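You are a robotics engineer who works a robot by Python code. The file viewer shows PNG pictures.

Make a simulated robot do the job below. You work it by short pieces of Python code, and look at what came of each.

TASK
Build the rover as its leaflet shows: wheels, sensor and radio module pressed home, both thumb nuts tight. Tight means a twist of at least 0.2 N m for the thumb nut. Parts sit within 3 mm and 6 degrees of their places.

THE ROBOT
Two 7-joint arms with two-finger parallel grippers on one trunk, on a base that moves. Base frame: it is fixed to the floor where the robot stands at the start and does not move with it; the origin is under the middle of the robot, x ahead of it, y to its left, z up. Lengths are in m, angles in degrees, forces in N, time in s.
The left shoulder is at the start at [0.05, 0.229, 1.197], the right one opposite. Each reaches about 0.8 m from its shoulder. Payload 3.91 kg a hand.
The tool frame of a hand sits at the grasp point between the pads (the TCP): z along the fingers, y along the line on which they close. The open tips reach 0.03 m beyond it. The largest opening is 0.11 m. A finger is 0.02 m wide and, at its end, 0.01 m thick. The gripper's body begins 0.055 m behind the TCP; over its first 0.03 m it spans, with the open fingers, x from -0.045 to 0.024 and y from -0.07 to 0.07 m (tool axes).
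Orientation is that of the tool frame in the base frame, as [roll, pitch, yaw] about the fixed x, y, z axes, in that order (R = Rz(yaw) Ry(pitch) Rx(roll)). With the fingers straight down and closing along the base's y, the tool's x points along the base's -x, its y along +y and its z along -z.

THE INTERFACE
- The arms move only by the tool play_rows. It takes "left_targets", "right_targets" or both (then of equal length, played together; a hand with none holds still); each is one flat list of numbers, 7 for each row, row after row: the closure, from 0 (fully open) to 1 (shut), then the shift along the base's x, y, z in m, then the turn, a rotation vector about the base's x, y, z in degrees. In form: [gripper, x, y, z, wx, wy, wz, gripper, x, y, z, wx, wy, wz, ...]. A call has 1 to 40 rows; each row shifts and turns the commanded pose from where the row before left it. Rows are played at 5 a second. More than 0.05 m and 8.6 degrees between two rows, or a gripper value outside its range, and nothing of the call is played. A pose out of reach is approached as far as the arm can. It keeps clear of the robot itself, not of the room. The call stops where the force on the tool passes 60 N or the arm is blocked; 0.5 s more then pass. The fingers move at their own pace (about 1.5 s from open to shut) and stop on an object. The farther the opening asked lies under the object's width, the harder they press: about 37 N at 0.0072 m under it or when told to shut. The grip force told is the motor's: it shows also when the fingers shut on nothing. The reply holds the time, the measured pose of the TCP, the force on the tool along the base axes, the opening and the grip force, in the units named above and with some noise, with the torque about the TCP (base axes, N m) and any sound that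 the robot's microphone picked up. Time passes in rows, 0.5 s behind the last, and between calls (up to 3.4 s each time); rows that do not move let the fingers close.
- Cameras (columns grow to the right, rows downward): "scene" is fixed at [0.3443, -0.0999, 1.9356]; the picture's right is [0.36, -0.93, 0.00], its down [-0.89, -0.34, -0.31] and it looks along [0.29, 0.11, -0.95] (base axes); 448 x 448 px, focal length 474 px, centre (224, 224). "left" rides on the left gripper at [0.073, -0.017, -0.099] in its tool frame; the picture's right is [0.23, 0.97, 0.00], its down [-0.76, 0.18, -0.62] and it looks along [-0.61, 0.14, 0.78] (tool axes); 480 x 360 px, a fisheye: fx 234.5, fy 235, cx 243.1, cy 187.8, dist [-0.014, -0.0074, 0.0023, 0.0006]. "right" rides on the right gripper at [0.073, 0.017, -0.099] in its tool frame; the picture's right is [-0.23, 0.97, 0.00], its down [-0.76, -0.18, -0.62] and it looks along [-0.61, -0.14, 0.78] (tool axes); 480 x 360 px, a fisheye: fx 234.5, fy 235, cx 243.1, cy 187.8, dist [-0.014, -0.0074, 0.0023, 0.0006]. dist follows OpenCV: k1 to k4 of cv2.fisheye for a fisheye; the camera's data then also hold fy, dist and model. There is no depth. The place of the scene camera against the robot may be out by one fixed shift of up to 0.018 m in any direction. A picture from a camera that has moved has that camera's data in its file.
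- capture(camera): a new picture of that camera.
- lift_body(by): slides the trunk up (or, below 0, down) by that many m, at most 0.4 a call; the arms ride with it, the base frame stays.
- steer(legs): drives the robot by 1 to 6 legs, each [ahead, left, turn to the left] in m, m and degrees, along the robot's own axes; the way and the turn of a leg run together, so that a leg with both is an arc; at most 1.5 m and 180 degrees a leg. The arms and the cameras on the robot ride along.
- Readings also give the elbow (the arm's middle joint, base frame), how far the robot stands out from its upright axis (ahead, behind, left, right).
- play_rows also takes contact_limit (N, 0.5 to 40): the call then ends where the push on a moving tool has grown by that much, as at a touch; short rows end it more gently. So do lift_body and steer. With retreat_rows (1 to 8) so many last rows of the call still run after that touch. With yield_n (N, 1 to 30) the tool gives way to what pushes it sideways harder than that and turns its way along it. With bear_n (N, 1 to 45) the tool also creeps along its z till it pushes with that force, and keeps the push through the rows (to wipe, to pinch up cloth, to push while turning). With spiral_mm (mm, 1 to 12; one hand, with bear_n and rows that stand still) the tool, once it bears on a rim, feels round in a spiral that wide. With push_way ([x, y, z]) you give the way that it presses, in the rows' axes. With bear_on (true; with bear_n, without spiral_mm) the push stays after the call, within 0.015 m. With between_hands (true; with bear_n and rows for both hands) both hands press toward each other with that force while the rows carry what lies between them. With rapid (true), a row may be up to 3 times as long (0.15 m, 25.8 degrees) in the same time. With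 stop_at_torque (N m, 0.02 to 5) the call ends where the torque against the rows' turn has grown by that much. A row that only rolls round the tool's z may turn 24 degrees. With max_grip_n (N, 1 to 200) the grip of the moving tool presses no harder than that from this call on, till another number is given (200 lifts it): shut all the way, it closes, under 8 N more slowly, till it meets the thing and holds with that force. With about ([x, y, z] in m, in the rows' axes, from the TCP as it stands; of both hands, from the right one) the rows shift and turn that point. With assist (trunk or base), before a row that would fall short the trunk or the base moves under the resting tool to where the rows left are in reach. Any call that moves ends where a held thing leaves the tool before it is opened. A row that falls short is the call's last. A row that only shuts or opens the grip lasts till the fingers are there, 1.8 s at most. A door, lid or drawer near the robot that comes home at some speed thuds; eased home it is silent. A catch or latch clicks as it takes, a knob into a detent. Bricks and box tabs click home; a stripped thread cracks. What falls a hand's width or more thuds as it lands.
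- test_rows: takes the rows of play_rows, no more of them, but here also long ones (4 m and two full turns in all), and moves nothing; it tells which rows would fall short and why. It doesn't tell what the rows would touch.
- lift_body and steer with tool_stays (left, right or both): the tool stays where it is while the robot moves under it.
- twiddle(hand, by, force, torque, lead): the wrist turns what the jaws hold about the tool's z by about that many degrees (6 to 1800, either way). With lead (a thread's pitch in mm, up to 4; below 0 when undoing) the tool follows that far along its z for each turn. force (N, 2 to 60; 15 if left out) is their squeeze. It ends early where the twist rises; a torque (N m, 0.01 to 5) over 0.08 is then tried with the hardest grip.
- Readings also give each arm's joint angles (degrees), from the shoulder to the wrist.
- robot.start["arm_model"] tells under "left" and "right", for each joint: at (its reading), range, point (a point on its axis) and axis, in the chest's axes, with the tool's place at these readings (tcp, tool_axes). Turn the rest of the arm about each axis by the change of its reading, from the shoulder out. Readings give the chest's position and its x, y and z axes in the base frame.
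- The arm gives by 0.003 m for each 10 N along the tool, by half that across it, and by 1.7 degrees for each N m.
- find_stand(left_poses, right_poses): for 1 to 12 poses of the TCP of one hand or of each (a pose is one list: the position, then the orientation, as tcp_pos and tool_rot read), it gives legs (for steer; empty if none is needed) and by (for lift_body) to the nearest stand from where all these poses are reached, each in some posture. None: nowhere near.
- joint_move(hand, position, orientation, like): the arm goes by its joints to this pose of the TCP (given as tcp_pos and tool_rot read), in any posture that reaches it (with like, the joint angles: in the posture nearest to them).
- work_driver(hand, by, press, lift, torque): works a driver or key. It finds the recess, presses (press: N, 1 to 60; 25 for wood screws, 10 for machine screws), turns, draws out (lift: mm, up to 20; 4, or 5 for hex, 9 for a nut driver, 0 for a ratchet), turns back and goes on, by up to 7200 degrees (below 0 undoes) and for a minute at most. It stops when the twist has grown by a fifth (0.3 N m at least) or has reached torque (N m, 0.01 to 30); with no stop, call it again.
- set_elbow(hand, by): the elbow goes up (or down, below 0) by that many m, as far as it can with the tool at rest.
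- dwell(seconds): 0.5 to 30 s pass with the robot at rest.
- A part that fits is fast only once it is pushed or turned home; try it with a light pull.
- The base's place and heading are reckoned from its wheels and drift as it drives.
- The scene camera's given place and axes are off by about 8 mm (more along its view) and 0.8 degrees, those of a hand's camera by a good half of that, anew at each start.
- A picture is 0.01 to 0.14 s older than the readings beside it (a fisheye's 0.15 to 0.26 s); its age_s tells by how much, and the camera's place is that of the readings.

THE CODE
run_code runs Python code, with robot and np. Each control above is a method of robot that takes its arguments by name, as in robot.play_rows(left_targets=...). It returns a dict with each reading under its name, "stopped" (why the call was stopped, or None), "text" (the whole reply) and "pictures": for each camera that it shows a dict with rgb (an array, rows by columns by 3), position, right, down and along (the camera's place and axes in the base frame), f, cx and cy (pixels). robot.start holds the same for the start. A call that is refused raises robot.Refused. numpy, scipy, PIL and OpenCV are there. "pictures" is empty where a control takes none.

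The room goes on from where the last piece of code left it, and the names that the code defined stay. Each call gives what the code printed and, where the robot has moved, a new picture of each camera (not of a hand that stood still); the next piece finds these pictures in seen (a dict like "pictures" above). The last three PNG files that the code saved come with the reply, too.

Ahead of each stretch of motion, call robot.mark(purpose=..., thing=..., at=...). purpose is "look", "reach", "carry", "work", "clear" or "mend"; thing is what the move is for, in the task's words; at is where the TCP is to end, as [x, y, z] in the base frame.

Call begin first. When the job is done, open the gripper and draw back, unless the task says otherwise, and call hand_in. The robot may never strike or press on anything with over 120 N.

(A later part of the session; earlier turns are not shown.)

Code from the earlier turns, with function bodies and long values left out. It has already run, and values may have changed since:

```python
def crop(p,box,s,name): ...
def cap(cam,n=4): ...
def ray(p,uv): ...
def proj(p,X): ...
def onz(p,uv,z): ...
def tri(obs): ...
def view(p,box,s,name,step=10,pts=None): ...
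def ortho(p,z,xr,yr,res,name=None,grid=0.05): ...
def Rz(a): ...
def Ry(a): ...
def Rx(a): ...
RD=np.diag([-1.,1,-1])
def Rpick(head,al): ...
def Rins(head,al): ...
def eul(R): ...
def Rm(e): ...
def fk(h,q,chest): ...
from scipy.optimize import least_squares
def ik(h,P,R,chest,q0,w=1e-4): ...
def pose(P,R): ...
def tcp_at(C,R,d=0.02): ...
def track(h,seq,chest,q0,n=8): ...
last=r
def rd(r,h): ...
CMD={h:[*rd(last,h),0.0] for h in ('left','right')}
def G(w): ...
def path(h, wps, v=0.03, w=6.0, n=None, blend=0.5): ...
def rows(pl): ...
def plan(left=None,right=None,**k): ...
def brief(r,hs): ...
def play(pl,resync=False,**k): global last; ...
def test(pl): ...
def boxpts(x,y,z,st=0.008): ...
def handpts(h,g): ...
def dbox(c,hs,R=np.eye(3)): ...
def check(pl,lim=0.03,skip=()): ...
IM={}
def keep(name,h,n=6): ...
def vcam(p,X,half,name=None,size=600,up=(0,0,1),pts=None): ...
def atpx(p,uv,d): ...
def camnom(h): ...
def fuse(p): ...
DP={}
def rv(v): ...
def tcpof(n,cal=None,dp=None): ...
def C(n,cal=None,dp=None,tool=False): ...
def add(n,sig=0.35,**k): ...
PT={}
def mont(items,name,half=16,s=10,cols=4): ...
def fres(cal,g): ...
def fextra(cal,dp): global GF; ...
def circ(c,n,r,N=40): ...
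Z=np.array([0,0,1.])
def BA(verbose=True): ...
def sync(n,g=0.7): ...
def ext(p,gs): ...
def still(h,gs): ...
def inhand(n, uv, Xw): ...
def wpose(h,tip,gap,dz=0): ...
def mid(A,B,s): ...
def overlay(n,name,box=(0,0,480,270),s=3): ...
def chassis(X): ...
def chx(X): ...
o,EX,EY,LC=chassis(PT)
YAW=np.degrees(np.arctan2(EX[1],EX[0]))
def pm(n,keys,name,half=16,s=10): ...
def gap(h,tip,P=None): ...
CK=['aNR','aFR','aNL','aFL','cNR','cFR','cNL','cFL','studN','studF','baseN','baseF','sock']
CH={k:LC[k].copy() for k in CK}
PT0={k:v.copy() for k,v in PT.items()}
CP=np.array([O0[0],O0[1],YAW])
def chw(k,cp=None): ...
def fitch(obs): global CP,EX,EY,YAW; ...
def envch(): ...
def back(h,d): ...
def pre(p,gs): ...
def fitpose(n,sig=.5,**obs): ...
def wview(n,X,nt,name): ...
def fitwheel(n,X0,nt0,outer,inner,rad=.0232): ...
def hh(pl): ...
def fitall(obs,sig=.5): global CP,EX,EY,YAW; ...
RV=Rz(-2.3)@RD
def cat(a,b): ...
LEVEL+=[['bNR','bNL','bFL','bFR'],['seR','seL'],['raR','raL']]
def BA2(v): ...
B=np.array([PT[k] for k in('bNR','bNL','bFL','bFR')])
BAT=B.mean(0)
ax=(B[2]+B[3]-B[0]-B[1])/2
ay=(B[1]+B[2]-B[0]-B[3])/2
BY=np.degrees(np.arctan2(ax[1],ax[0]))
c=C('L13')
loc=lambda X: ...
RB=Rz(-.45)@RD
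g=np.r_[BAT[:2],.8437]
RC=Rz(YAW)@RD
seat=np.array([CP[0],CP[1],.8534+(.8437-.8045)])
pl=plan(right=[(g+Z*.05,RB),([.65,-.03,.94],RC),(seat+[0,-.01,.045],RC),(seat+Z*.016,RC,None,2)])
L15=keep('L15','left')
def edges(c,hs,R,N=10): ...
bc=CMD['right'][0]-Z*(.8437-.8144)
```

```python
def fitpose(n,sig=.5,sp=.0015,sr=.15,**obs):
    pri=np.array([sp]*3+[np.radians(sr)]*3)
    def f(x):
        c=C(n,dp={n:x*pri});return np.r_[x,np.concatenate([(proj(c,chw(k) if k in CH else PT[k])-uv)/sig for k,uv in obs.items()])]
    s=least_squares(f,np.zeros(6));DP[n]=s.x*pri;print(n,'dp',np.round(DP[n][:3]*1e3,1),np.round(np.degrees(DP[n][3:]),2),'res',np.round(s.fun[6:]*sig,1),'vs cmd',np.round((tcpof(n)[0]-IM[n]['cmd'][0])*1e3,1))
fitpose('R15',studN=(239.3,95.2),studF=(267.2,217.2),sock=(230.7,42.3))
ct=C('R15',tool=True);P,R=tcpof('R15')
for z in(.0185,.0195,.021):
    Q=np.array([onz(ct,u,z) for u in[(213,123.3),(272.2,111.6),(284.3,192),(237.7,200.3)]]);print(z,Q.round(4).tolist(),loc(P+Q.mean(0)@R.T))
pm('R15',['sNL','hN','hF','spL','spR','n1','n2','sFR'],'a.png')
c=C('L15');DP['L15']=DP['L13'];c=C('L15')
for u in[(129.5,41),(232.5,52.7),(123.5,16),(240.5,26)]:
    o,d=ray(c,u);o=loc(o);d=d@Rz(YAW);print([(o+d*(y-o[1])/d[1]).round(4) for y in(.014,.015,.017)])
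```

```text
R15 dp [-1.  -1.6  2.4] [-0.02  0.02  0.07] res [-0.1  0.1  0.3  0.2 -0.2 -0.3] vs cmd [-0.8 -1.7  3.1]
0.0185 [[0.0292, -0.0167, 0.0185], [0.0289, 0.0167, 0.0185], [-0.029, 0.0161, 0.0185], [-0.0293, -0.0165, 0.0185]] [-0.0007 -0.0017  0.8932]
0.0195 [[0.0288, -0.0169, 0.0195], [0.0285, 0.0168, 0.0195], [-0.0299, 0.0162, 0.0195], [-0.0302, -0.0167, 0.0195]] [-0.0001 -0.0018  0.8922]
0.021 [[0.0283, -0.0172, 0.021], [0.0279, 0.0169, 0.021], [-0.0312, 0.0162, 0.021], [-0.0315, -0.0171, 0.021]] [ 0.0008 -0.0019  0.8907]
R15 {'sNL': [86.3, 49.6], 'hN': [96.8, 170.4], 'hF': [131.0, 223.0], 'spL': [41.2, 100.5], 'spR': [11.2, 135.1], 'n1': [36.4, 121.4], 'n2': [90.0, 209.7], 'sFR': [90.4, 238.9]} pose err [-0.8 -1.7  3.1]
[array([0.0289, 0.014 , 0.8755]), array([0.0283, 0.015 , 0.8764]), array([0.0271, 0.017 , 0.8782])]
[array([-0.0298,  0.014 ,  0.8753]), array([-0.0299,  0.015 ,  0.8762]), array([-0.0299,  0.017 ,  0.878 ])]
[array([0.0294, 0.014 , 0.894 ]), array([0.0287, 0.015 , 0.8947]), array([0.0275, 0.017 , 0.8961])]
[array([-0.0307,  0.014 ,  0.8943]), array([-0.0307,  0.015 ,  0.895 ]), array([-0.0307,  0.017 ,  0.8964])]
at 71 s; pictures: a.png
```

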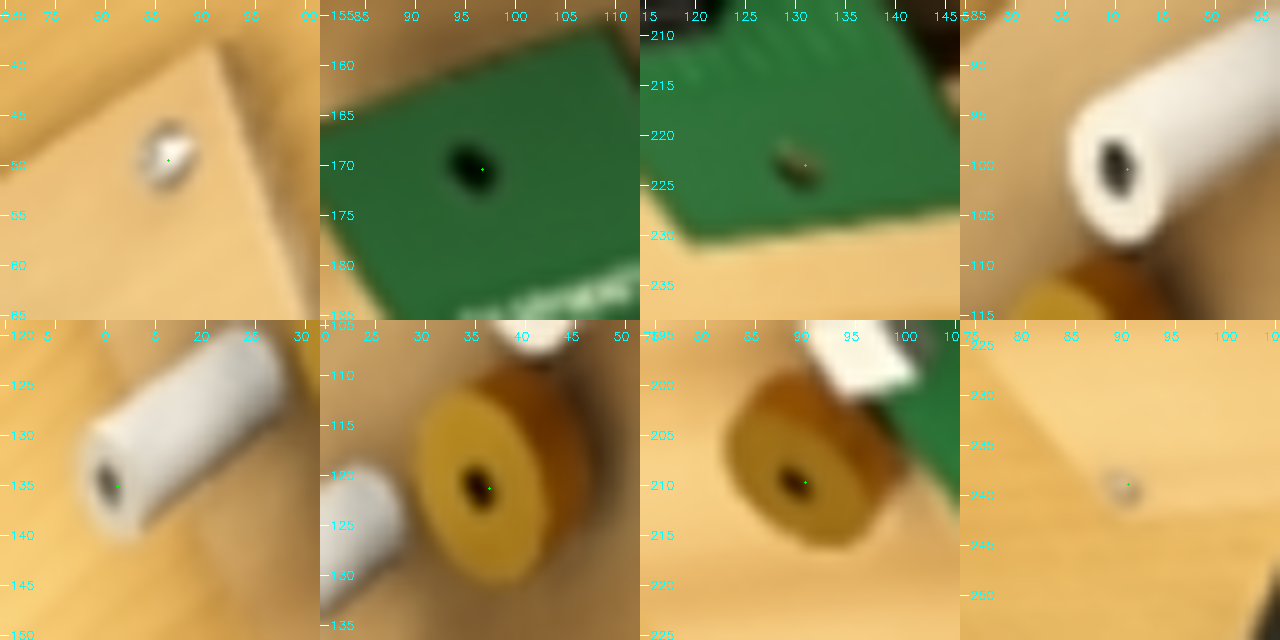

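```python
P0=CMD['right'][0]+[.0007,.0018,0]
pl=plan(right=[(P0-Z*.006,RC),(P0-Z*.026,RC)],v=.005)
robot.mark(purpose='carry',thing='battery',at=(P0-Z*.02).tolist())
play(pl,contact_limit=3);R16=keep('R16','right');L16=keep('L16','left');view(L16,(80,0,320,100),6,'b.png');brief(last,['left'])
```

```text
t 73.2 stopped: stopped in row 7 (right hand): the force on the tool changed by as much as was asked; the commanded pose now lies on the row's line, as far along as the tool got chest [0.2519, 0.1834, 1.1963]
right [0.641, 0.1192, 0.8931] [179.8, -0.1, 177.7] F [-0.3, -0.3, 0.6] T [-0.05, -0.1, -0.01] open 0.0334 16.6 q [65.0, 27.8, -82.6, 107.7, -112.3, 92.0, -99.4] elb [0.5629, -0.1716, 1.0804]
  > right joints allow a turn about the tool's z of: [280.0, -70.0]
  > stopped in row 7 (right hand): the force on the tool changed by as much as was asked; the commanded pose now lies on the row's line, as far along as the tool got
t 73.2 stopped: stopped in row 7 (right hand): the force on the tool changed by as much as was asked; the commanded pose now lies on the row's line, as far along as the tool got chest [0.2519, 0.1834, 1.1963]
left [0.5946, 0.2, 0.8513] [180.0, -54.4, -92.8] F [0.4, 0.2, 0.2] T [0.02, 0.0, 0.01] open 0.0574 36.7 q [38.8, 43.1, -73.6, 109.3, 88.8, -39.1, 129.1] elb [0.4551, 0.6141, 1.0124]
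  > right joints allow a turn about the tool's z of: [280.0, -70.0]
  > stopped in row 7 (right hand): the force on the tool changed by as much as was asked; the commanded pose now lies on the row's line, as far along as the tool got
at 73 s; pictures: scene, right, b.png
```

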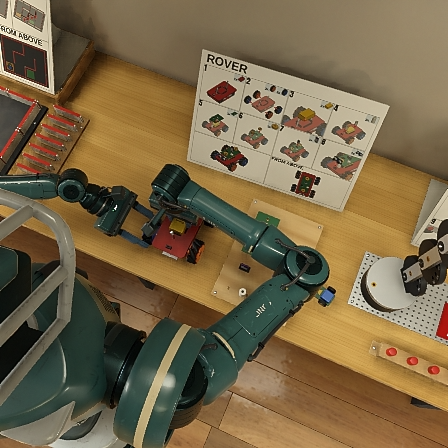

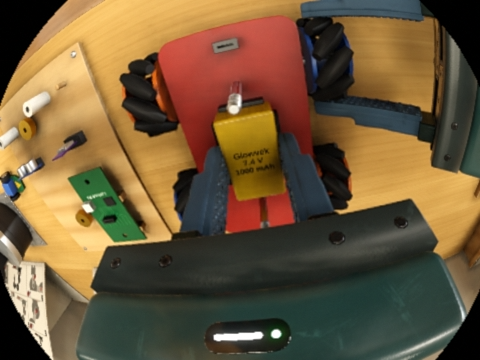

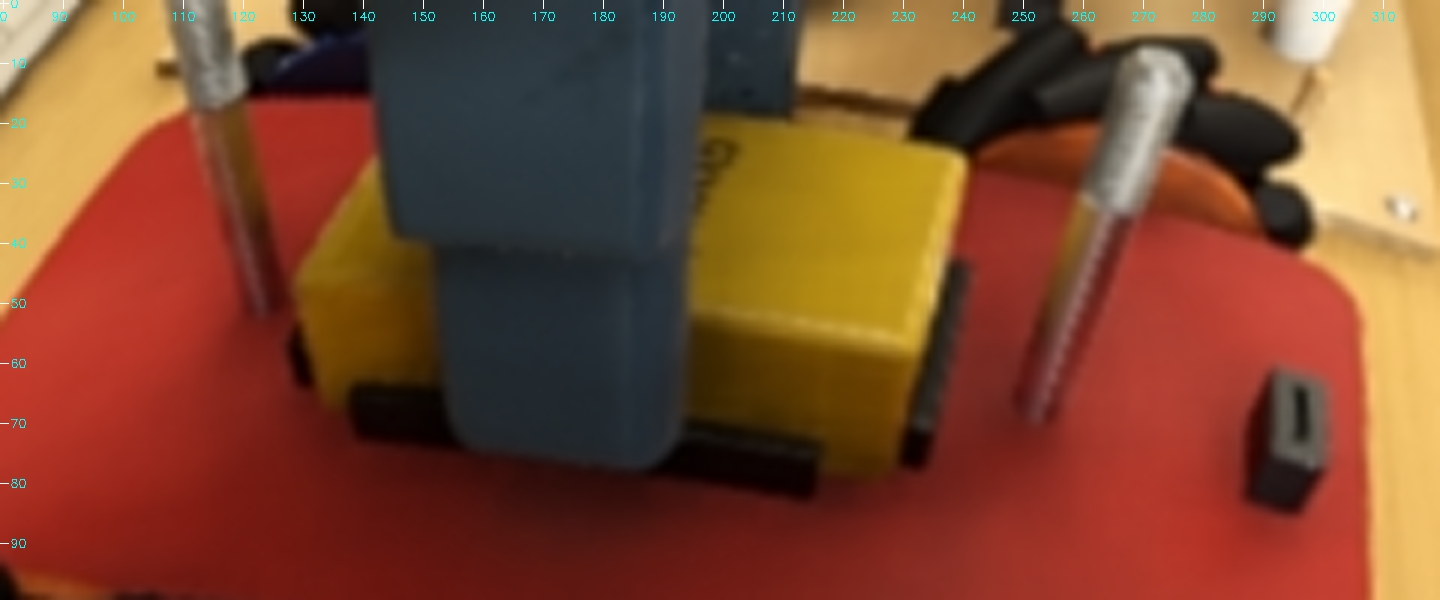

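```python
pm('R16',['studN','sock','sNL','hN','hF','spL','n1','n2'],'a.png')
P0=CMD['right'][0].copy();CMD['right'][2]=G(.046)
gs=np.r_[PT['spL'][:2],.849]
pl=plan(right=[(P0+Z*.05,RC),([.585,.01,.94],RV,G(.04)),(gs+Z*.05,RV,G(.036)),(gs+Z*.028,RV,None,1.5)])
pl['right']=ext(pre(pl['right'],[G(.046)]*2),[G(.036)]*2);check(pl,.015)
robot.mark(purpose='reach',thing='spacer',at=gs.tolist())
play(pl);R17=keep('R17','right');L17=keep('L17','left');view(L17,(80,0,320,100),6,'b.png')
pm('R17',['spL','spR','n1','sNL','sNR','hN','hF','n2','raR','raL','seR','seL'],'c.png')
```

```text
R16 {'studN': [232.2, 104.8], 'sock': [223.6, 41.9], 'sNL': [73.1, 52.8], 'hN': [87.5, 179.6], 'hF': [124.9, 232.9], 'spL': [28.1, 107.6], 'n1': [25.5, 128.5], 'n2': [83.0, 218.7]} pose err [-0.2  0.4 -0.1]
right 18 rows; q [  55.   72.  -83.  135. -116.   79. -113.] e 0.0 elbow [ 0.3995 -0.3333  1.1315] {'finger-chassis': (0.007, 2), 'finger-studs': (0.0132, 6), 'finger-tray': (0.01, 16)}
t 77.2 stopped: None chest [0.2519, 0.1835, 1.1963]
right [0.5401, -0.0768, 0.8747] [-180.0, 0.1, 177.7] F [0.0, -0.1, 0.5] T [-0.03, 0.01, 0.0] open 0.0366 0.1 q [54.2, 72.0, -82.6, 134.8, -116.9, 79.0, -112.8] elb [0.3996, -0.3334, 1.1311]
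  > left_mean force: [0.04, 0.64, 0.19]
  > right_mean force: [-0.15, 0.2, -0.24]
  > right joints allow a turn about the tool's z of: [290.0, -60.0]
  err mm [ 0.1 -1.4 -2.3] deg [-0.  -0.1 -0. ]
R17 {'spL': [252.3, 144.2], 'spR': [145.8, 179.1], 'n1': [201.3, 163.0], 'sNL': [321.4, 88.4], 'sNR': [121.2, 136.2], 'hN': [285.1, 225.7], 'hF': [291.0, 269.2], 'n2': [242.2, 260.9], 'raR': [279.5, 210.6], 'raL': [301.0, 206.7], 'seR': [167.8, 224.5], 'seL': [212.3, 218.0]} pose err [-0.3 -0.4 -2.3]
at 77 s; pictures: scene, right, a.png, b.png, c.png
```

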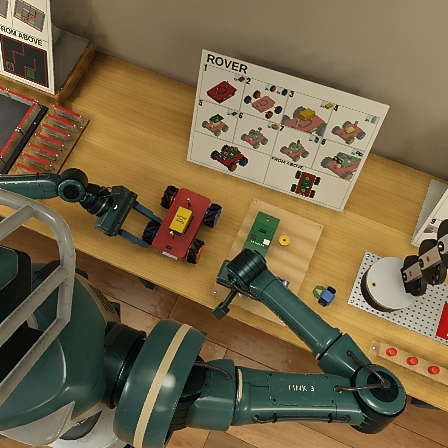

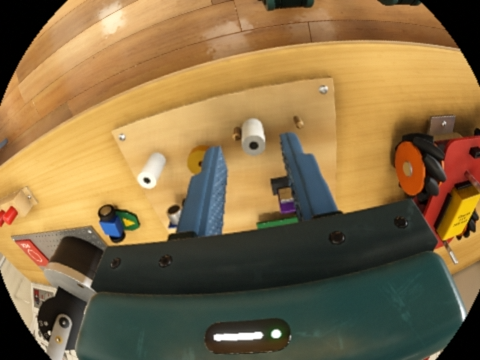

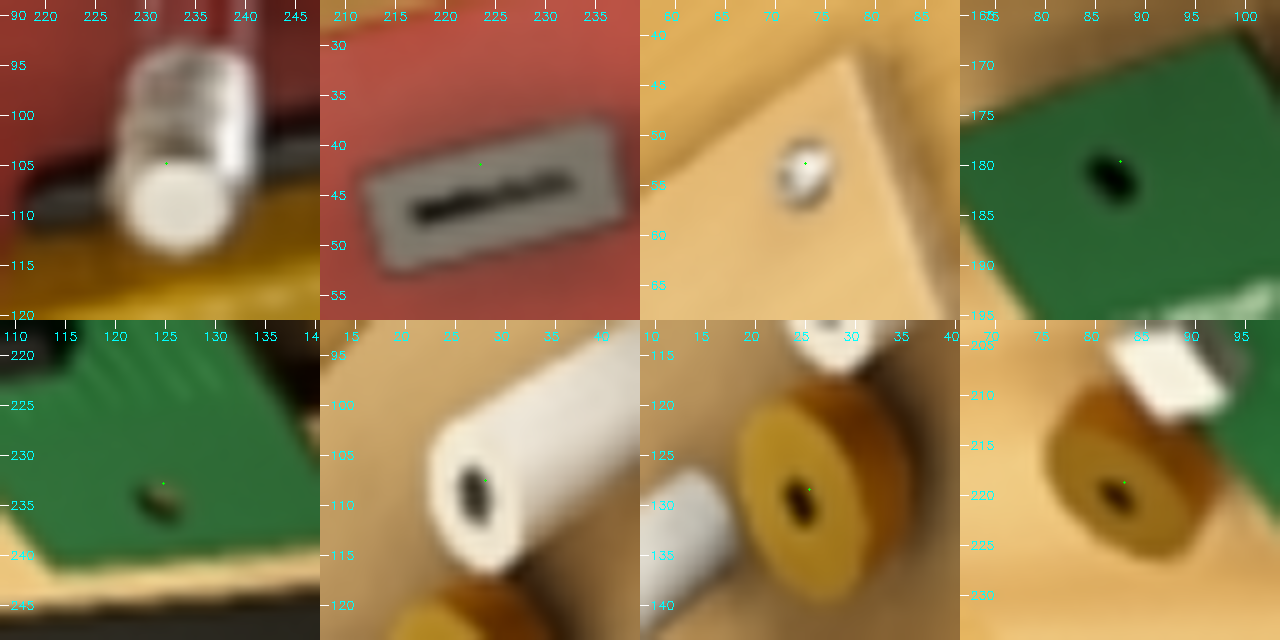

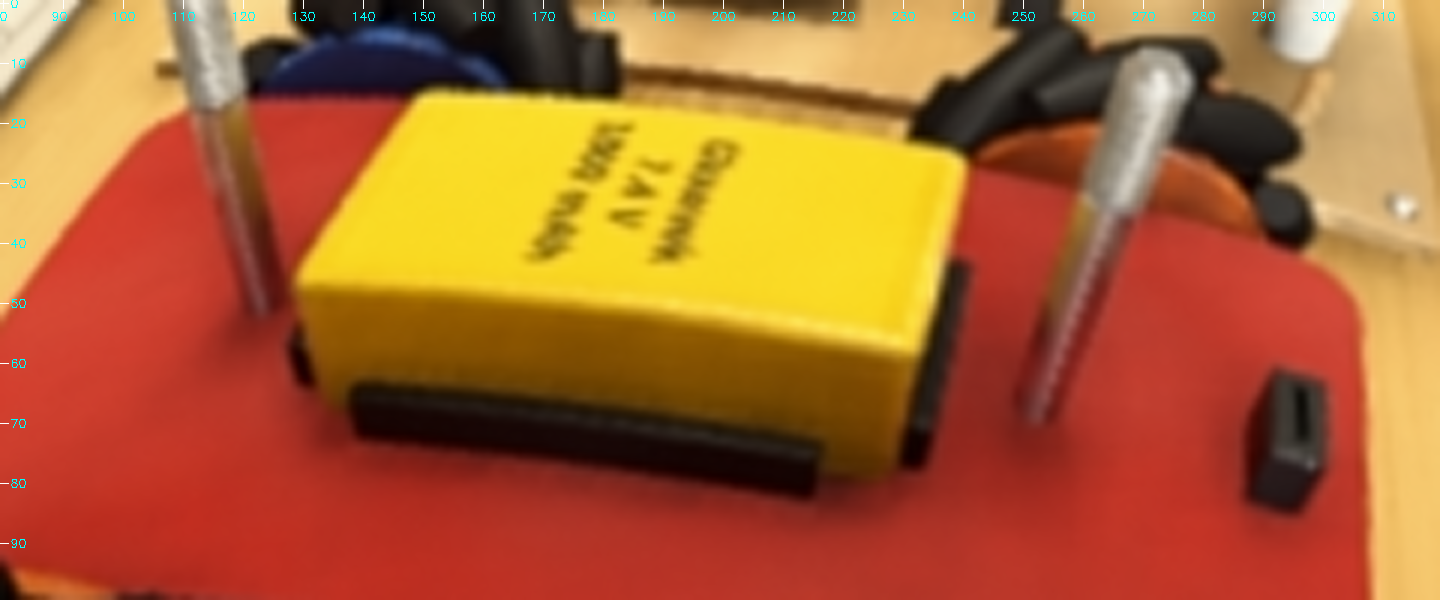

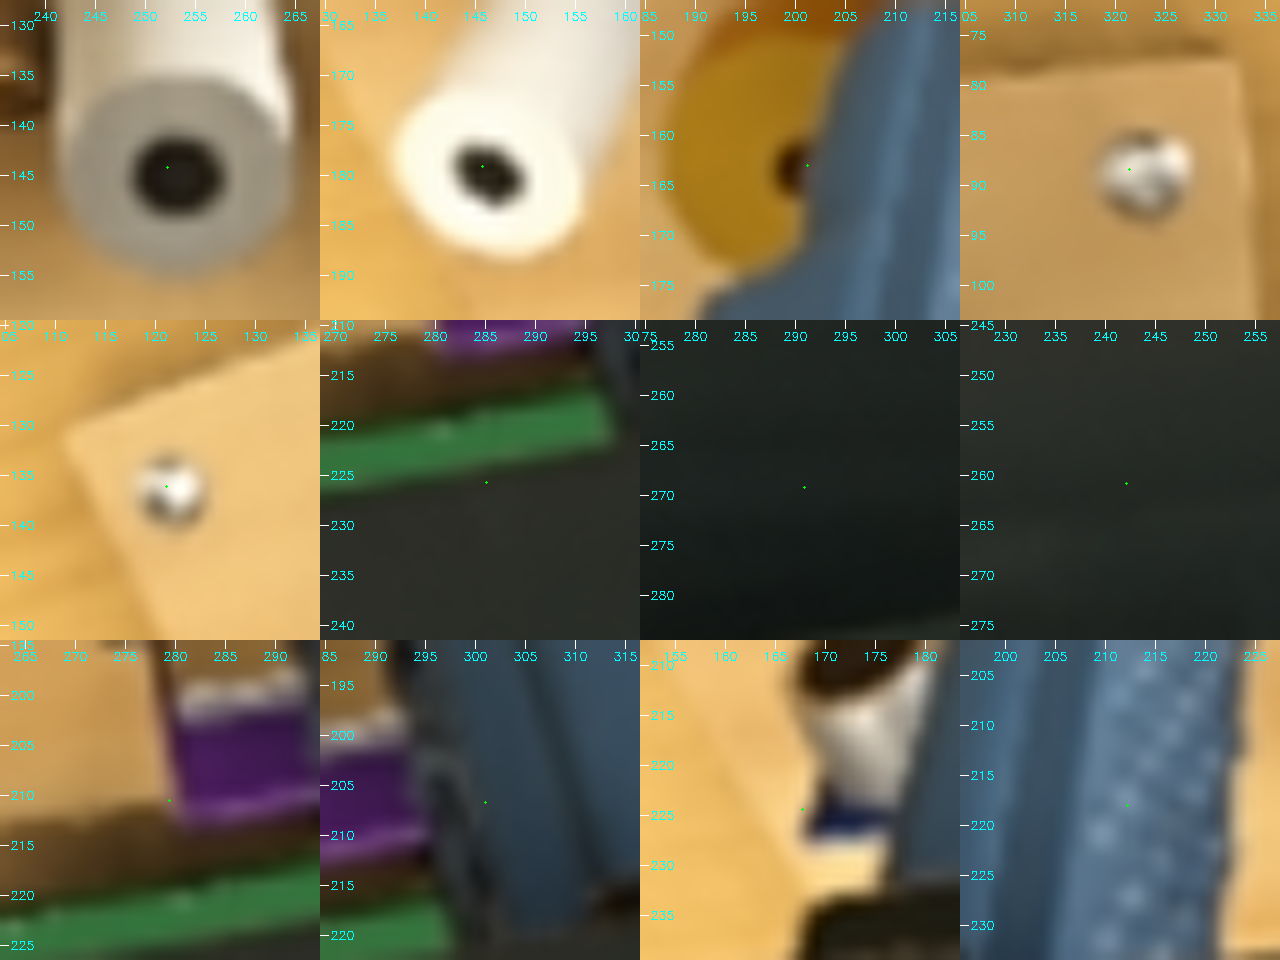

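```python
add('R15',sNL=(86.2,49.2),hN=(95.7,170.4),hF=(130.1,223),spL=(40.2,100.3),spR=(10.3,134.9),n1=(35.4,121.3),n2=(89,209.7),sFR=(89.8,239),studN2=(239.3,95.2),studF2=(267.2,217.2,.6),sock2=(230.7,42.3))
add('R16',sNL=(73,54),hN=(86.6,181.3),hF=(124.3,234.7),spL=(27,109.1),n1=(24.5,129.9),n2=(82.1,220.2),studN2=(233.4,109.1),sock2=(224.8,45.2))
add('R17',spL=(253.3,145.1),spR=(146.4,180),sNL=(322.9,89.1),sNR=(121.7,136.7),raR=(280.2,212.5,.6),seR=(167.8,227,.7))
add('R14',hN=(396.4,109.2),kNR=(357.7,92.6),seR=(211.7,62.5,.6))
add('L13',sig=.6,studN2=(272,11.5),baseN2=(252.6,66.8),baseF2=(123.3,49.3),sock2=(296.4,68.4),sNL=(313.2,34.1))
add('R15',baseN2=(240.5,77.5,1.5));add('R16',baseF2=(262.5,190,30))
for n in('L2','R2','L3','R3','L5','R5','R13','R15'): IM[n]['sp']=.0015
IM['R15']['sp']=.003;IM['R16']['sp']=.001
LEVEL[3]=['studN','studF','studN2','studF2'];LEVEL+=[['sock','sock2'],['baseN','baseN2','baseF2']]
def ch2(X):
    a=X['studF2']-X['studN2'];a=a/np.linalg.norm(a);b=np.cross(Z,a);n=np.linalg.norm
    return np.r_[n(X['studF2']-X['studN2'])-n(X['studF']-X['studN']),n(X['sock2']-X['studN2'])-n(X['sock']-X['studN']),(X['sock2']-X['studN2'])@b,(X['baseN2']-X['studN2'])[:2],(X['baseF2']-X['studF2'])[:2],n(X['hF']-X['hN'])-n(X['studF']-X['studN'])]/.00015
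for k in('studN','studF','sock','baseN','baseF'): PT[k+'2']=chw(k)
PEX=[chx,ch2];BA2(['studN2','studF2','sock2','baseN2','spL','spR','n1','n2','hN','hF','seR','seL','raR','raL','bs','sNL'])
def setcp():
    global CP,YAW,EX,EY
    a=PT['studF2']-PT['studN2'];o=(PT['studF2']+PT['studN2'])/2;CP=np.array([o[0],o[1],np.degrees(np.arctan2(a[1],a[0]))]);YAW=CP[2];EX=Rz(YAW)[:,0];EY=Rz(YAW)[:,1]
    for k in('studN','studF','sock','baseN','baseF'): CH[k]=loc(PT[k+'2'])
    for k in CH: PT[k]=chw(k)
    envch();print(CP,CH['studF'],CH['sock'])
setcp();print({n:np.round(DP[n][:3]*1e3,1) for n in('R13','R14','R15','R16','R17','L13')})
sync('R17',.9);gs=np.r_[PT['spL'][:2],PT['spL'][2]+.014]
pl=plan(right=[(gs,RV)],v=.015);pl['right']=ext(pl['right'],[1,1,1])
play(pl,max_grip_n=20);R18=keep('R18','right');pm('R18',['spL','spR','sNL','sNR'],'a.png',20,8)
```

```text
Traceback (most recent call last):
  File "code41", line 10, in BA2
    BA(v)
    ~~^^^
  File "code14", line 25, in BA
    s=least_squares(f,x0,max_nfev=10);cal,dp,X=un(s.x);CAL.update(cal);DP.update(dp)
  File "code14", line 22, in f
    for g in PEX: o.append(g(dict(zip(fs,X))))
                           ~^^^^^^^^^^^^^^^^^
  File "code47", line 12, in ch2
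    a=X['studF2']-X['studN2'];a=a/np.linalg.norm(a);b=np.cross(Z,a);n=np.linalg.norm
      ~^^^^^^^^^^
KeyError: 'studF2'
at 77 s; pictures: none, as the robot has not moved
```

```python
add('L13',studF2=(105,-3,30))
BA2(['studN2','studF2','sock2','baseN2','spL','spR','n1','n2','hN','hF','seR','seL','raR','raL','bs','sNL'])
def setcp():
    global CP,YAW,EX,EY
    a=PT['studF2']-PT['studN2'];o=(PT['studF2']+PT['studN2'])/2;CP=np.array([o[0],o[1],np.degrees(np.arctan2(a[1],a[0]))]);YAW=CP[2];EX=Rz(YAW)[:,0];EY=Rz(YAW)[:,1]
    for k in('studN','studF','sock','baseN','baseF'): CH[k]=loc(PT[k+'2'])
    for k in CH: PT[k]=chw(k)
    envch();print(CP,CH['studF'],CH['sock'])
setcp();print({n:np.round(DP[n][:3]*1e3,1) for n in('R13','R14','R15','R16','R17','L13')})
sync('R17',.9);gs=np.r_[PT['spL'][:2],PT['spL'][2]+.014]
assert np.linalg.norm(gs-[.54,-.0754,.849])<.003
pl=plan(right=[(gs,RV)],v=.015);pl['right']=ext(pl['right'],[1,1,1])
play(pl,max_grip_n=20);R18=keep('R18','right');pm('R18',['spL','spR','sNL','sNR'],'a.png',20,8)
```

```text
sNL [ 0.52   -0.0145  0.8056] [0.5 0.4 0.7] {'R1': 0.2, 'L1': 0.1, 'S0': 0.3, 'L0': 0.3, 'R0': 0.4, 'L5': 1.0, 'R5': 0.4, 'R15': 0.2, 'R16': 0.2, 'R17': 0.0, 'L13': 0.3}
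spR [ 0.5462 -0.1644  0.835 ] [0.6 0.5 0.8] {'R1': 0.1, 'S0': 0.1, 'L0': 0.1, 'R15': 0.1, 'R17': 0.1}
spL [ 0.5398 -0.0753  0.835 ] [0.5 0.4 0.8] {'R1': 0.1, 'L1': 0.2, 'S0': 0.1, 'R15': 0.1, 'R16': 0.1, 'R17': 0.1}
n1 [ 0.5545 -0.1211  0.8182] [0.6 0.6 0.8] {'R1': 0.1, 'L1': 0.3, 'S0': 0.1, 'R15': 0.0, 'R16': 0.0}
n2 [ 0.6977 -0.1254  0.8182] [0.7 0.6 0.9] {'R1': 0.2, 'L1': 0.1, 'S0': 0.2, 'R15': 0.0, 'R16': 0.1}
hF [ 0.7333 -0.0695  0.82  ] [0.6 0.5 0.8] {'R1': 0.2, 'L1': 0.3, 'S0': 0.2, 'R13': 0.3, 'R15': 0.1, 'R16': 0.2}
hN [ 0.6454 -0.066   0.82  ] [0.5 0.4 0.8] {'L1': 0.1, 'S0': 0.2, 'R13': 0.1, 'R15': 0.1, 'R16': 0.1, 'R14': 0.2}
bs [ 0.699  -0.0683  0.828 ] [1.1 0.8 1.7] {'R13': 0.1, 'L1': 0.3, 'S0': 0.4}
seR [ 0.5995 -0.1709  0.8362] [0.6 0.5 1.2] {'R13': 0.2, 'R1': 0.8, 'L1': 1.2, 'R17': 0.4, 'R14': 0.3}
seL [ 0.6011 -0.1268  0.8362] [0.7 0.6 1.2] {'R13': 0.0, 'R1': 0.0}
raR [ 0.5991 -0.0677  0.8437] [0.6 0.5 1. ] {'R13': 0.1, 'R1': 0.7, 'L1': 0.5, 'R17': 0.3}
raL [ 0.5996 -0.05    0.8437] [0.7 0.8 1. ] {'R13': 0.3, 'R1': 0.4}
studN2 [0.5967 0.1209 0.8985] [0.5 0.5 0.7] {'R15': 0.0, 'R16': 0.1, 'L13': 0.8}
studF2 [0.6845 0.1171 0.8985] [0.6 0.6 0.8] {'R15': 0.2, 'L13': 5.8}
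sock2 [0.5704 0.1221 0.8615] [0.5 0.5 0.8] {'R15': 0.1, 'R16': 0.1, 'L13': 0.8}
baseN2 [0.5966 0.121  0.8534] [0.5 0.5 0.8] {'L13': 0.2, 'R15': 0.5}
left [-2.1 -0.3  9.2] [-0.05 -0.49 -0.22] sd [0.5 0.3 0.7]
right [ 1.9 -6.3 -3.2] [ 0.02  0.04 -0.5 ] sd [0.4 0.3 0.8]
cost 82.15664481432877
[ 0.6406  0.119  -2.505 ] [ 0.044  -0.      0.8985] [-0.0703 -0.      0.8615]
{'R13': array([-0.8, -1.5,  0.3]), 'R14': array([-0.8, -0.8, -0.3]), 'R15': array([-0.2, -1.5,  2.7]), 'R16': array([-1. ,  0.2, -0.8]), 'R17': array([-0.3, -0.6, -0.3]), 'L13': array([ 0.7, -0.1,  0.3])}
sync R17 [-0.6 -0.9 -2.6] [ 0.05 -0.11  0.  ]
t 80.1 stopped: None chest [0.2519, 0.1835, 1.1963]
right [0.5402, -0.0738, 0.8495] [-179.7, -0.3, 177.5] F [-0.1, -0.3, 0.1] T [0.03, 0.02, 0.07] open 0.0152 16.8 q [51.6, 69.9, -84.3, 131.8, -120.5, 76.9, -112.4] elb [0.4019, -0.3284, 1.1199]
  > left_mean force: [0.34, 0.18, 0.0]
  > right_mean force: [0.09, -0.28, -0.04]
  > right joints allow a turn about the tool's z of: [290.0, -60.0]
  err mm [0.4 1.5 0.5] deg [-0.29  0.31 -0.2 ]
R18 {'spL': [250.1, 163.8], 'spR': [133.0, 199.6], 'sNL': [330.2, 97.5], 'sNR': [107.3, 150.3]} pose err [0.9 1.6 1. ]
at 80 s; pictures: scene, right, a.png
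```

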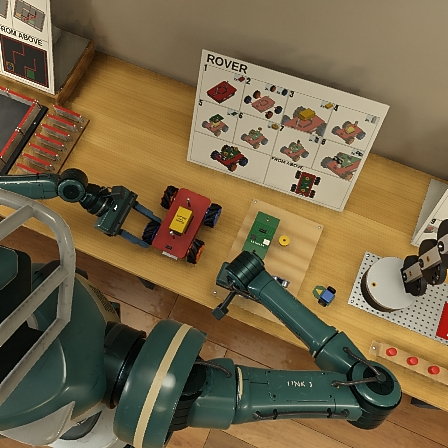

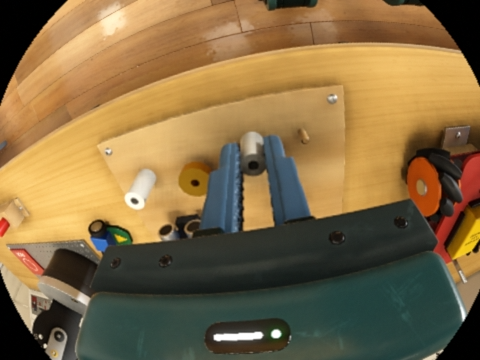

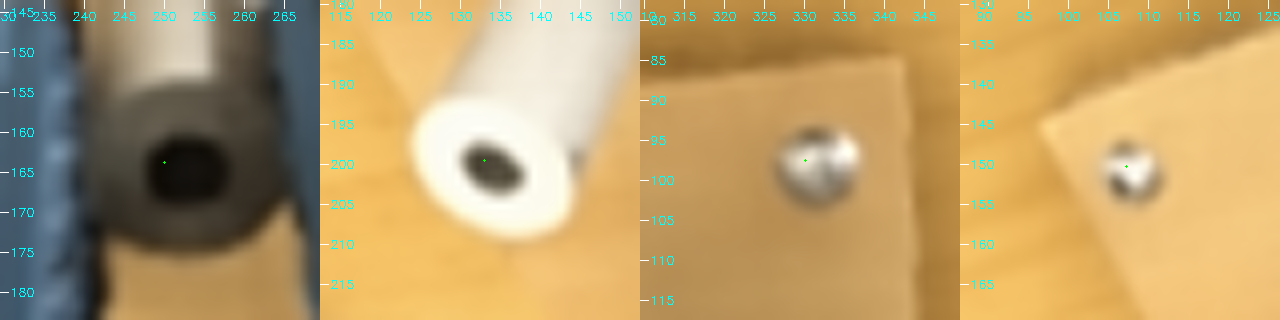

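```python
fitpose('R18',sp=.0008,sr=.1,spR=(134.1,200.6),sNL=(331.6,98.5),sNR=(108.1,151.1));P,R=tcpof('R18')
def held(n,uv,zw):
    P,R=tcpof(n);X=onz(C(n),uv,zw);Xt=R.T@(X-P);print('in hand',Xt);return Xt
HT=held('R18',(252.9,164.8),PT['spL'][2]);HB=HT+[0,0,.030];sync('R18',.5)
RC=Rz(YAW)@RD
def over(k,Xt,gap,R=None):
    R=RC if R is None else R;return PT[k]+Z*gap-R@Xt
t=over('studF',HB,.018)
pl=plan(right=[(CMD['right'][0]+Z*.06,RV),([.62,.03,.975],RC),(t+Z*.008,RC),(t,RC,None,1)]);pl['right']=ext(pl['right'],[1,1])
robot.mark(purpose='carry',thing='spacer',at=over('baseF',HB,0).tolist())
play(pl);R19=keep('R19','right');pm('R19',['studF','studN','baseF','baseN'],'a.png',20,8);view(R19,(200,100,310,190),10,'b.png')
```

```text
R18 dp [-0.7 -0.7 -0.4] [-0.    0.   -0.01] res [-0.1 -0.1 -0.1 -0.  -0.  -0. ] vs cmd [0.2 1.  0.6]
in hand [-0.     -0.0001  0.0146]
sync R18 [0.2 1.  0.6] [-0.22  0.26 -0.16]
t 83.6 stopped: None chest [0.2519, 0.1835, 1.196]
right [0.6863, 0.1201, 0.9622] [-179.9, 0.2, 177.6] F [0.0, -0.1, -0.3] T [0.02, -0.02, -0.02] open 0.0152 17.2 q [73.3, 25.7, -77.7, 101.3, -104.1, 97.6, -104.4] elb [0.5815, -0.1597, 1.1176]
  > left_mean force: [-0.43, -0.23, 0.48]
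  > right_mean force: [-0.28, 0.16, -0.22]
  > right joints allow a turn about the tool's z of: [280.0, -70.0]
  err mm [1.8 2.9 1.1] deg [-0.11 -0.2   0.1 ]
R19 {'studF': [247.7, 128.6], 'studN': [219.2, 15.5], 'baseF': [246.9, 109.2], 'baseN': [224.4, 18.5]} pose err [1.8 2.  1.1]
at 84 s; pictures: scene, right, a.png, b.png
```

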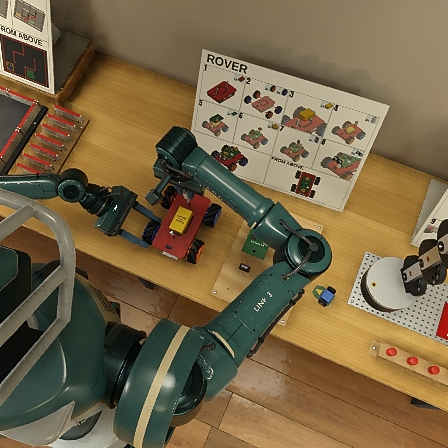

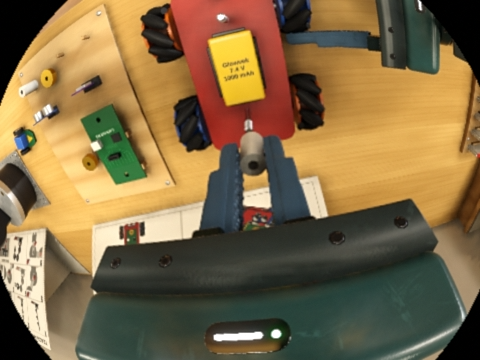

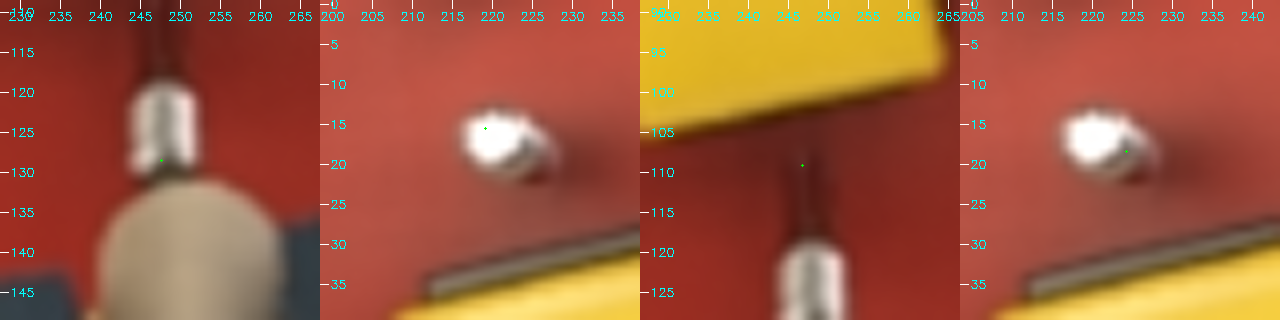

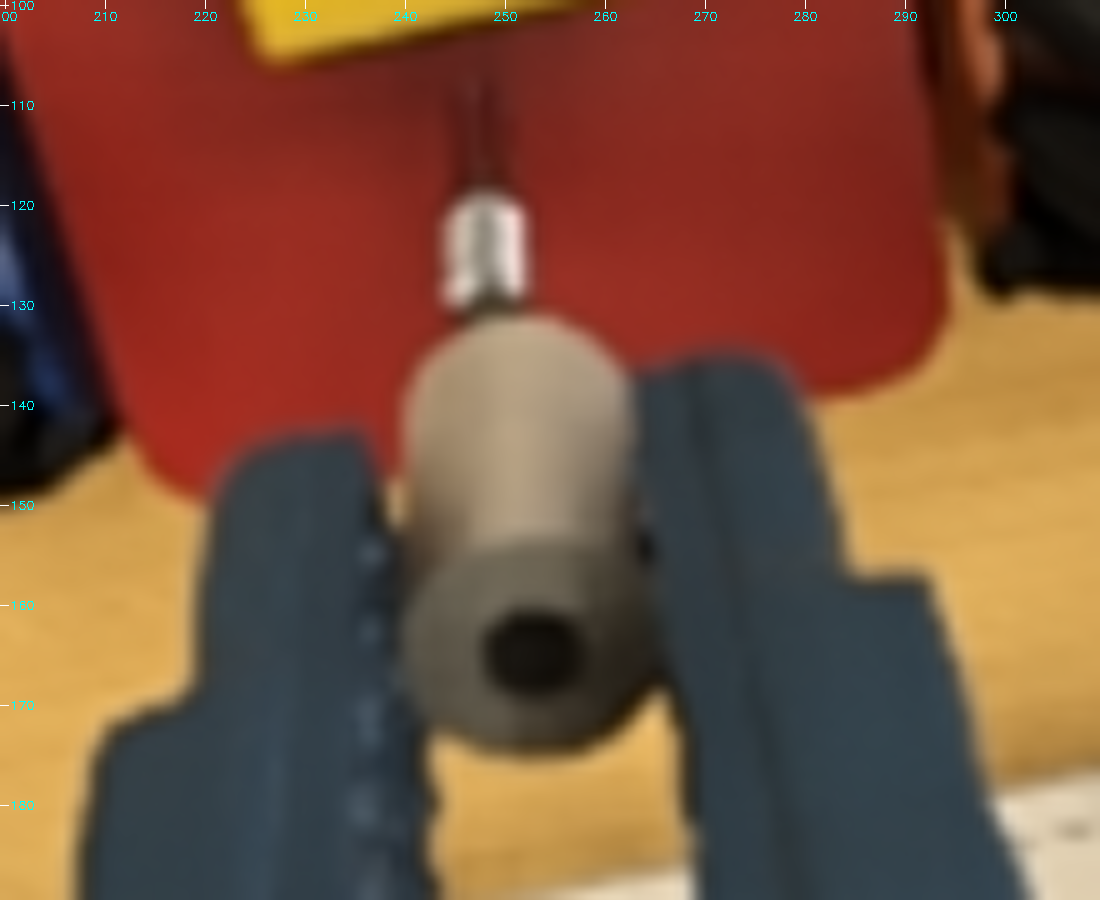

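```python
fitpose('R19',sp=.0008,sr=.1,studF=(248.2,129.8),studN=(219.9,16.4),baseF=(247.2,110));sync('R19',1.0)
ct=C('R19',tool=True);q=proj(ct,circ(HB,Z,.008));print('bottom rim top v',q[:,1].min(),'seen 131; u range',q[:,0].min(),q[:,0].max(),'seen 239.8..263')
pl=plan(right=[(over('studF',HB,.007),RC),(over('baseF',HB,-.004),RC)],v=.005)
play(pl,contact_limit=4);print('bottom z',rd(last,'right')[0][2]-HB[2]);L20=keep('L20','left');view(L20,(60,0,320,100),5,'b.png')
```

```text
R19 dp [-0.8 -0.2 -0.3] [-0.    0.01  0.01] res [-0.  -0.2 -0.1  0.   0.1 -0. ] vs cmd [1.1 1.8 0.8]
sync R19 [1.1 1.8 0.8] [-0.09 -0.2   0.14]
bottom rim top v 131.30623976347056 seen 131; u range 240.0081885967007 262.77790382442186 seen 239.8..263
t 87.5 stopped: stopped in row 17 (right hand): the force on the tool changed by as much as was asked; the commanded pose now lies on the row's line, as far along as the tool got chest [0.2519, 0.1835, 1.1959]
right [0.6851, 0.1175, 0.898] [179.8, -0.2, 177.6] F [1.5, 0.2, 1.3] T [0.0, 0.0, -0.03] open 0.0152 17.5 q [67.8, 26.0, -81.8, 98.5, -109.6, 90.9, -106.5] elb [0.5711, -0.1628, 1.0917]
  > right joints allow a turn about the tool's z of: [290.0, -70.0]
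  > stopped in row 17 (right hand): the force on the tool changed by as much as was asked; the commanded pose now lies on the row's line, as far along as the tool got
bottom z 0.8534258607514547
at 88 s; pictures: scene, right, b.png
```

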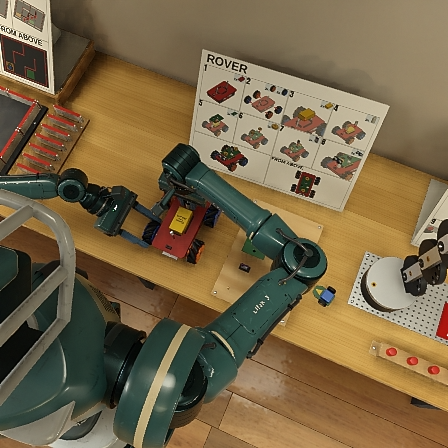

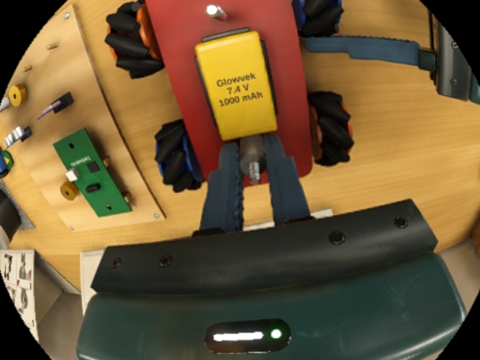

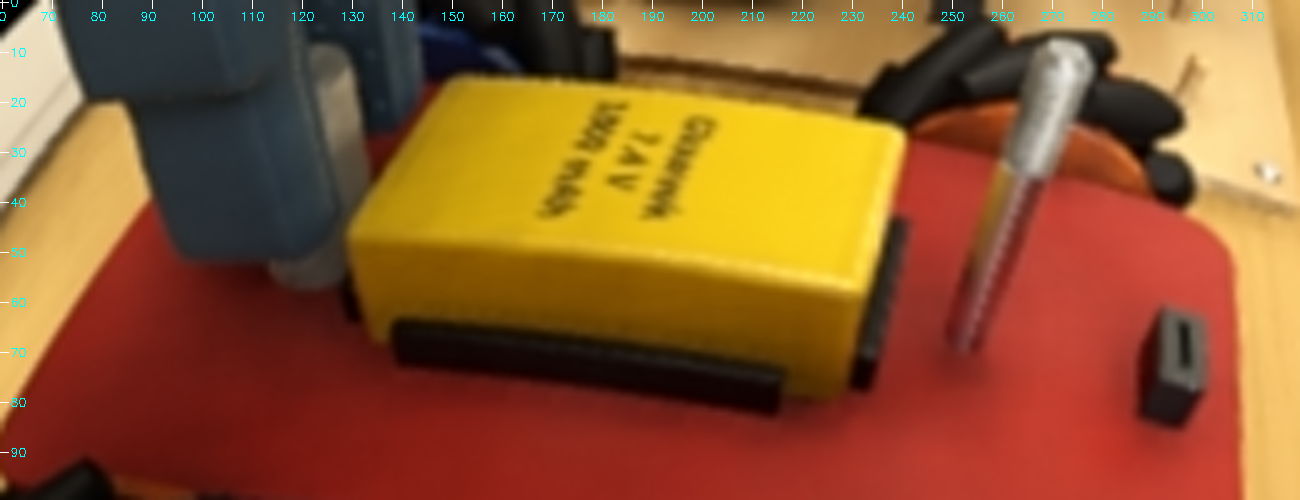

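```python
BIAS=np.array([.0008,.0013,.0005])   # tool lands this much beyond its aim going tray -> chassis
P0=CMD['right'][0].copy();CMD['right'][0]=P0-Z*.001;CMD['right'][2]=G(.03)
gs=np.r_[PT['spR'][:2],PT['spR'][2]+.0145]+BIAS
pl=plan(right=[(P0+Z*.055,RC),([.59,-.08,.94],RV,G(.036)),(gs+Z*.045,RV),(gs+Z*.02,RV),(gs,RV,None,1.5)])
pl['right']=ext(pre(pl['right'],[G(.03)]*2),[G(.036),1,1,1]);check(pl,.012)
robot.mark(purpose='reach',thing='spacer',at=gs.tolist())
play(pl);R21=keep('R21','right');pm('R21',['spR','n1','sNL','sNR'],'a.png',20,8)
```

```text
right 25 rows; q [  53.   83.  -85.  126. -113.   67. -131.] e 0.0 elbow [ 0.3475 -0.3511  1.1638] {'finger-chassis': (0.0109, 2), 'finger-studs': (0.0115, 3), 'finger-tray': (-0.017, 21)}
t 94.0 stopped: None chest [0.2519, 0.1835, 1.196]
right [0.545, -0.1638, 0.8526] [-179.8, 0.4, 177.6] F [-0.6, 0.6, 0.9] T [0.0, 0.01, 0.05] open 0.0151 17.4 q [50.9, 84.3, -83.1, 126.6, -113.7, 67.0, -130.4] elb [0.3453, -0.3482, 1.1645]
  > left_mean force: [0.2, 0.28, 0.04]
  > right_mean force: [0.05, -0.13, 0.11]
  > right joints allow a turn about the tool's z of: [300.0, -40.0]
  err mm [-2.  -0.7  2.6] deg [-0.22 -0.39 -0.1 ]
R21 {'spR': [252.0, 163.7], 'n1': [315.9, 147.0], 'sNL': [429.0, 79.8], 'sNR': [206.8, 107.3]} pose err [-1.5 -0.5  1.9]
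at 94 s; pictures: scene, right, a.png
```

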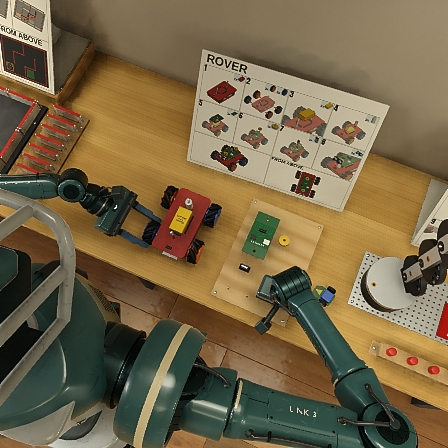

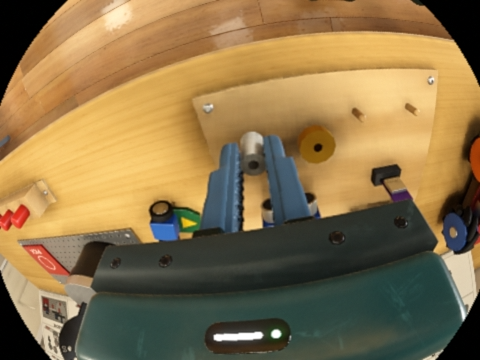

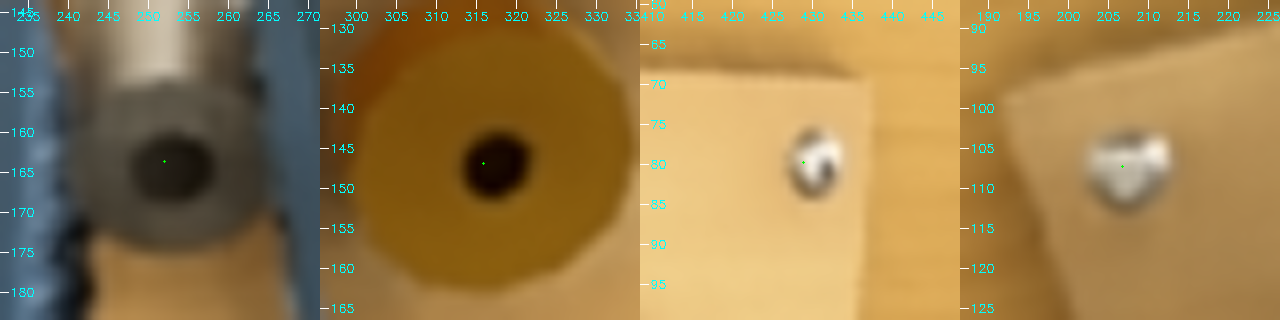

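```python
fitpose('R21',sp=.0008,sr=.1,n1=(317.6,147.2),sNL=(430.4,80),sNR=(207.6,108))
HT=held('R21',(252.8,164.3),PT['spR'][2]);HB=HT+[0,0,.030];sync('R21',.9)
t=over('studN',HB,.018)-BIAS
pl=plan(right=[(CMD['right'][0]+Z*.06,RV),([.575,.02,.975],RC),(t+Z*.008,RC),(t,RC,None,1)]);pl['right']=ext(pl['right'],[1,1])
robot.mark(purpose='carry',thing='spacer',at=over('baseN',HB,0).tolist())
play(pl);R22=keep('R22','right');pm('R22',['studN','sock','sNL','stand','hN','n1','n2','hF'],'a.png',20,8)
```

```text
R21 dp [-0.1 -0.8 -0.8] [-0.01 -0.   -0.04] res [-0.3  0.2 -0.2  0.1  0.2 -0.4] vs cmd [-1.7 -1.3  1.2]
in hand [-0.0007 -0.0002  0.0162]
sync R21 [-1.7 -1.3  1.2] [-0.14 -0.39 -0.18]
t 97.7 stopped: None chest [0.2523, 0.1843, 1.1942]
right [0.5943, 0.1191, 0.9634] [179.9, -0.5, 177.5] F [1.2, 0.8, -0.8] T [-0.01, 0.0, 0.02] open 0.0151 18.2 q [71.0, 29.1, -78.8, 120.5, -103.2, 99.6, -88.6] elb [0.5695, -0.176, 1.1052]
  > left_mean force: [-0.55, -0.53, 0.11]
  > right_mean force: [-0.08, 0.21, 0.18]
  > right joints allow a turn about the tool's z of: [260.0, -80.0]
  err mm [-0.9 -0.8  1.2] deg [0.12 0.5  0.  ]
R22 {'studN': [253.2, 131.6], 'sock': [245.5, 88.5], 'sNL': [122.8, 76.6], 'stand': [246.4, 75.1], 'hN': [129.0, 175.7], 'n1': [73.1, 133.3], 'n2': [118.3, 208.6], 'hF': [155.3, 219.5]} pose err [-0.3 -0.5  1.6]
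at 98 s; pictures: scene, right, a.png
```

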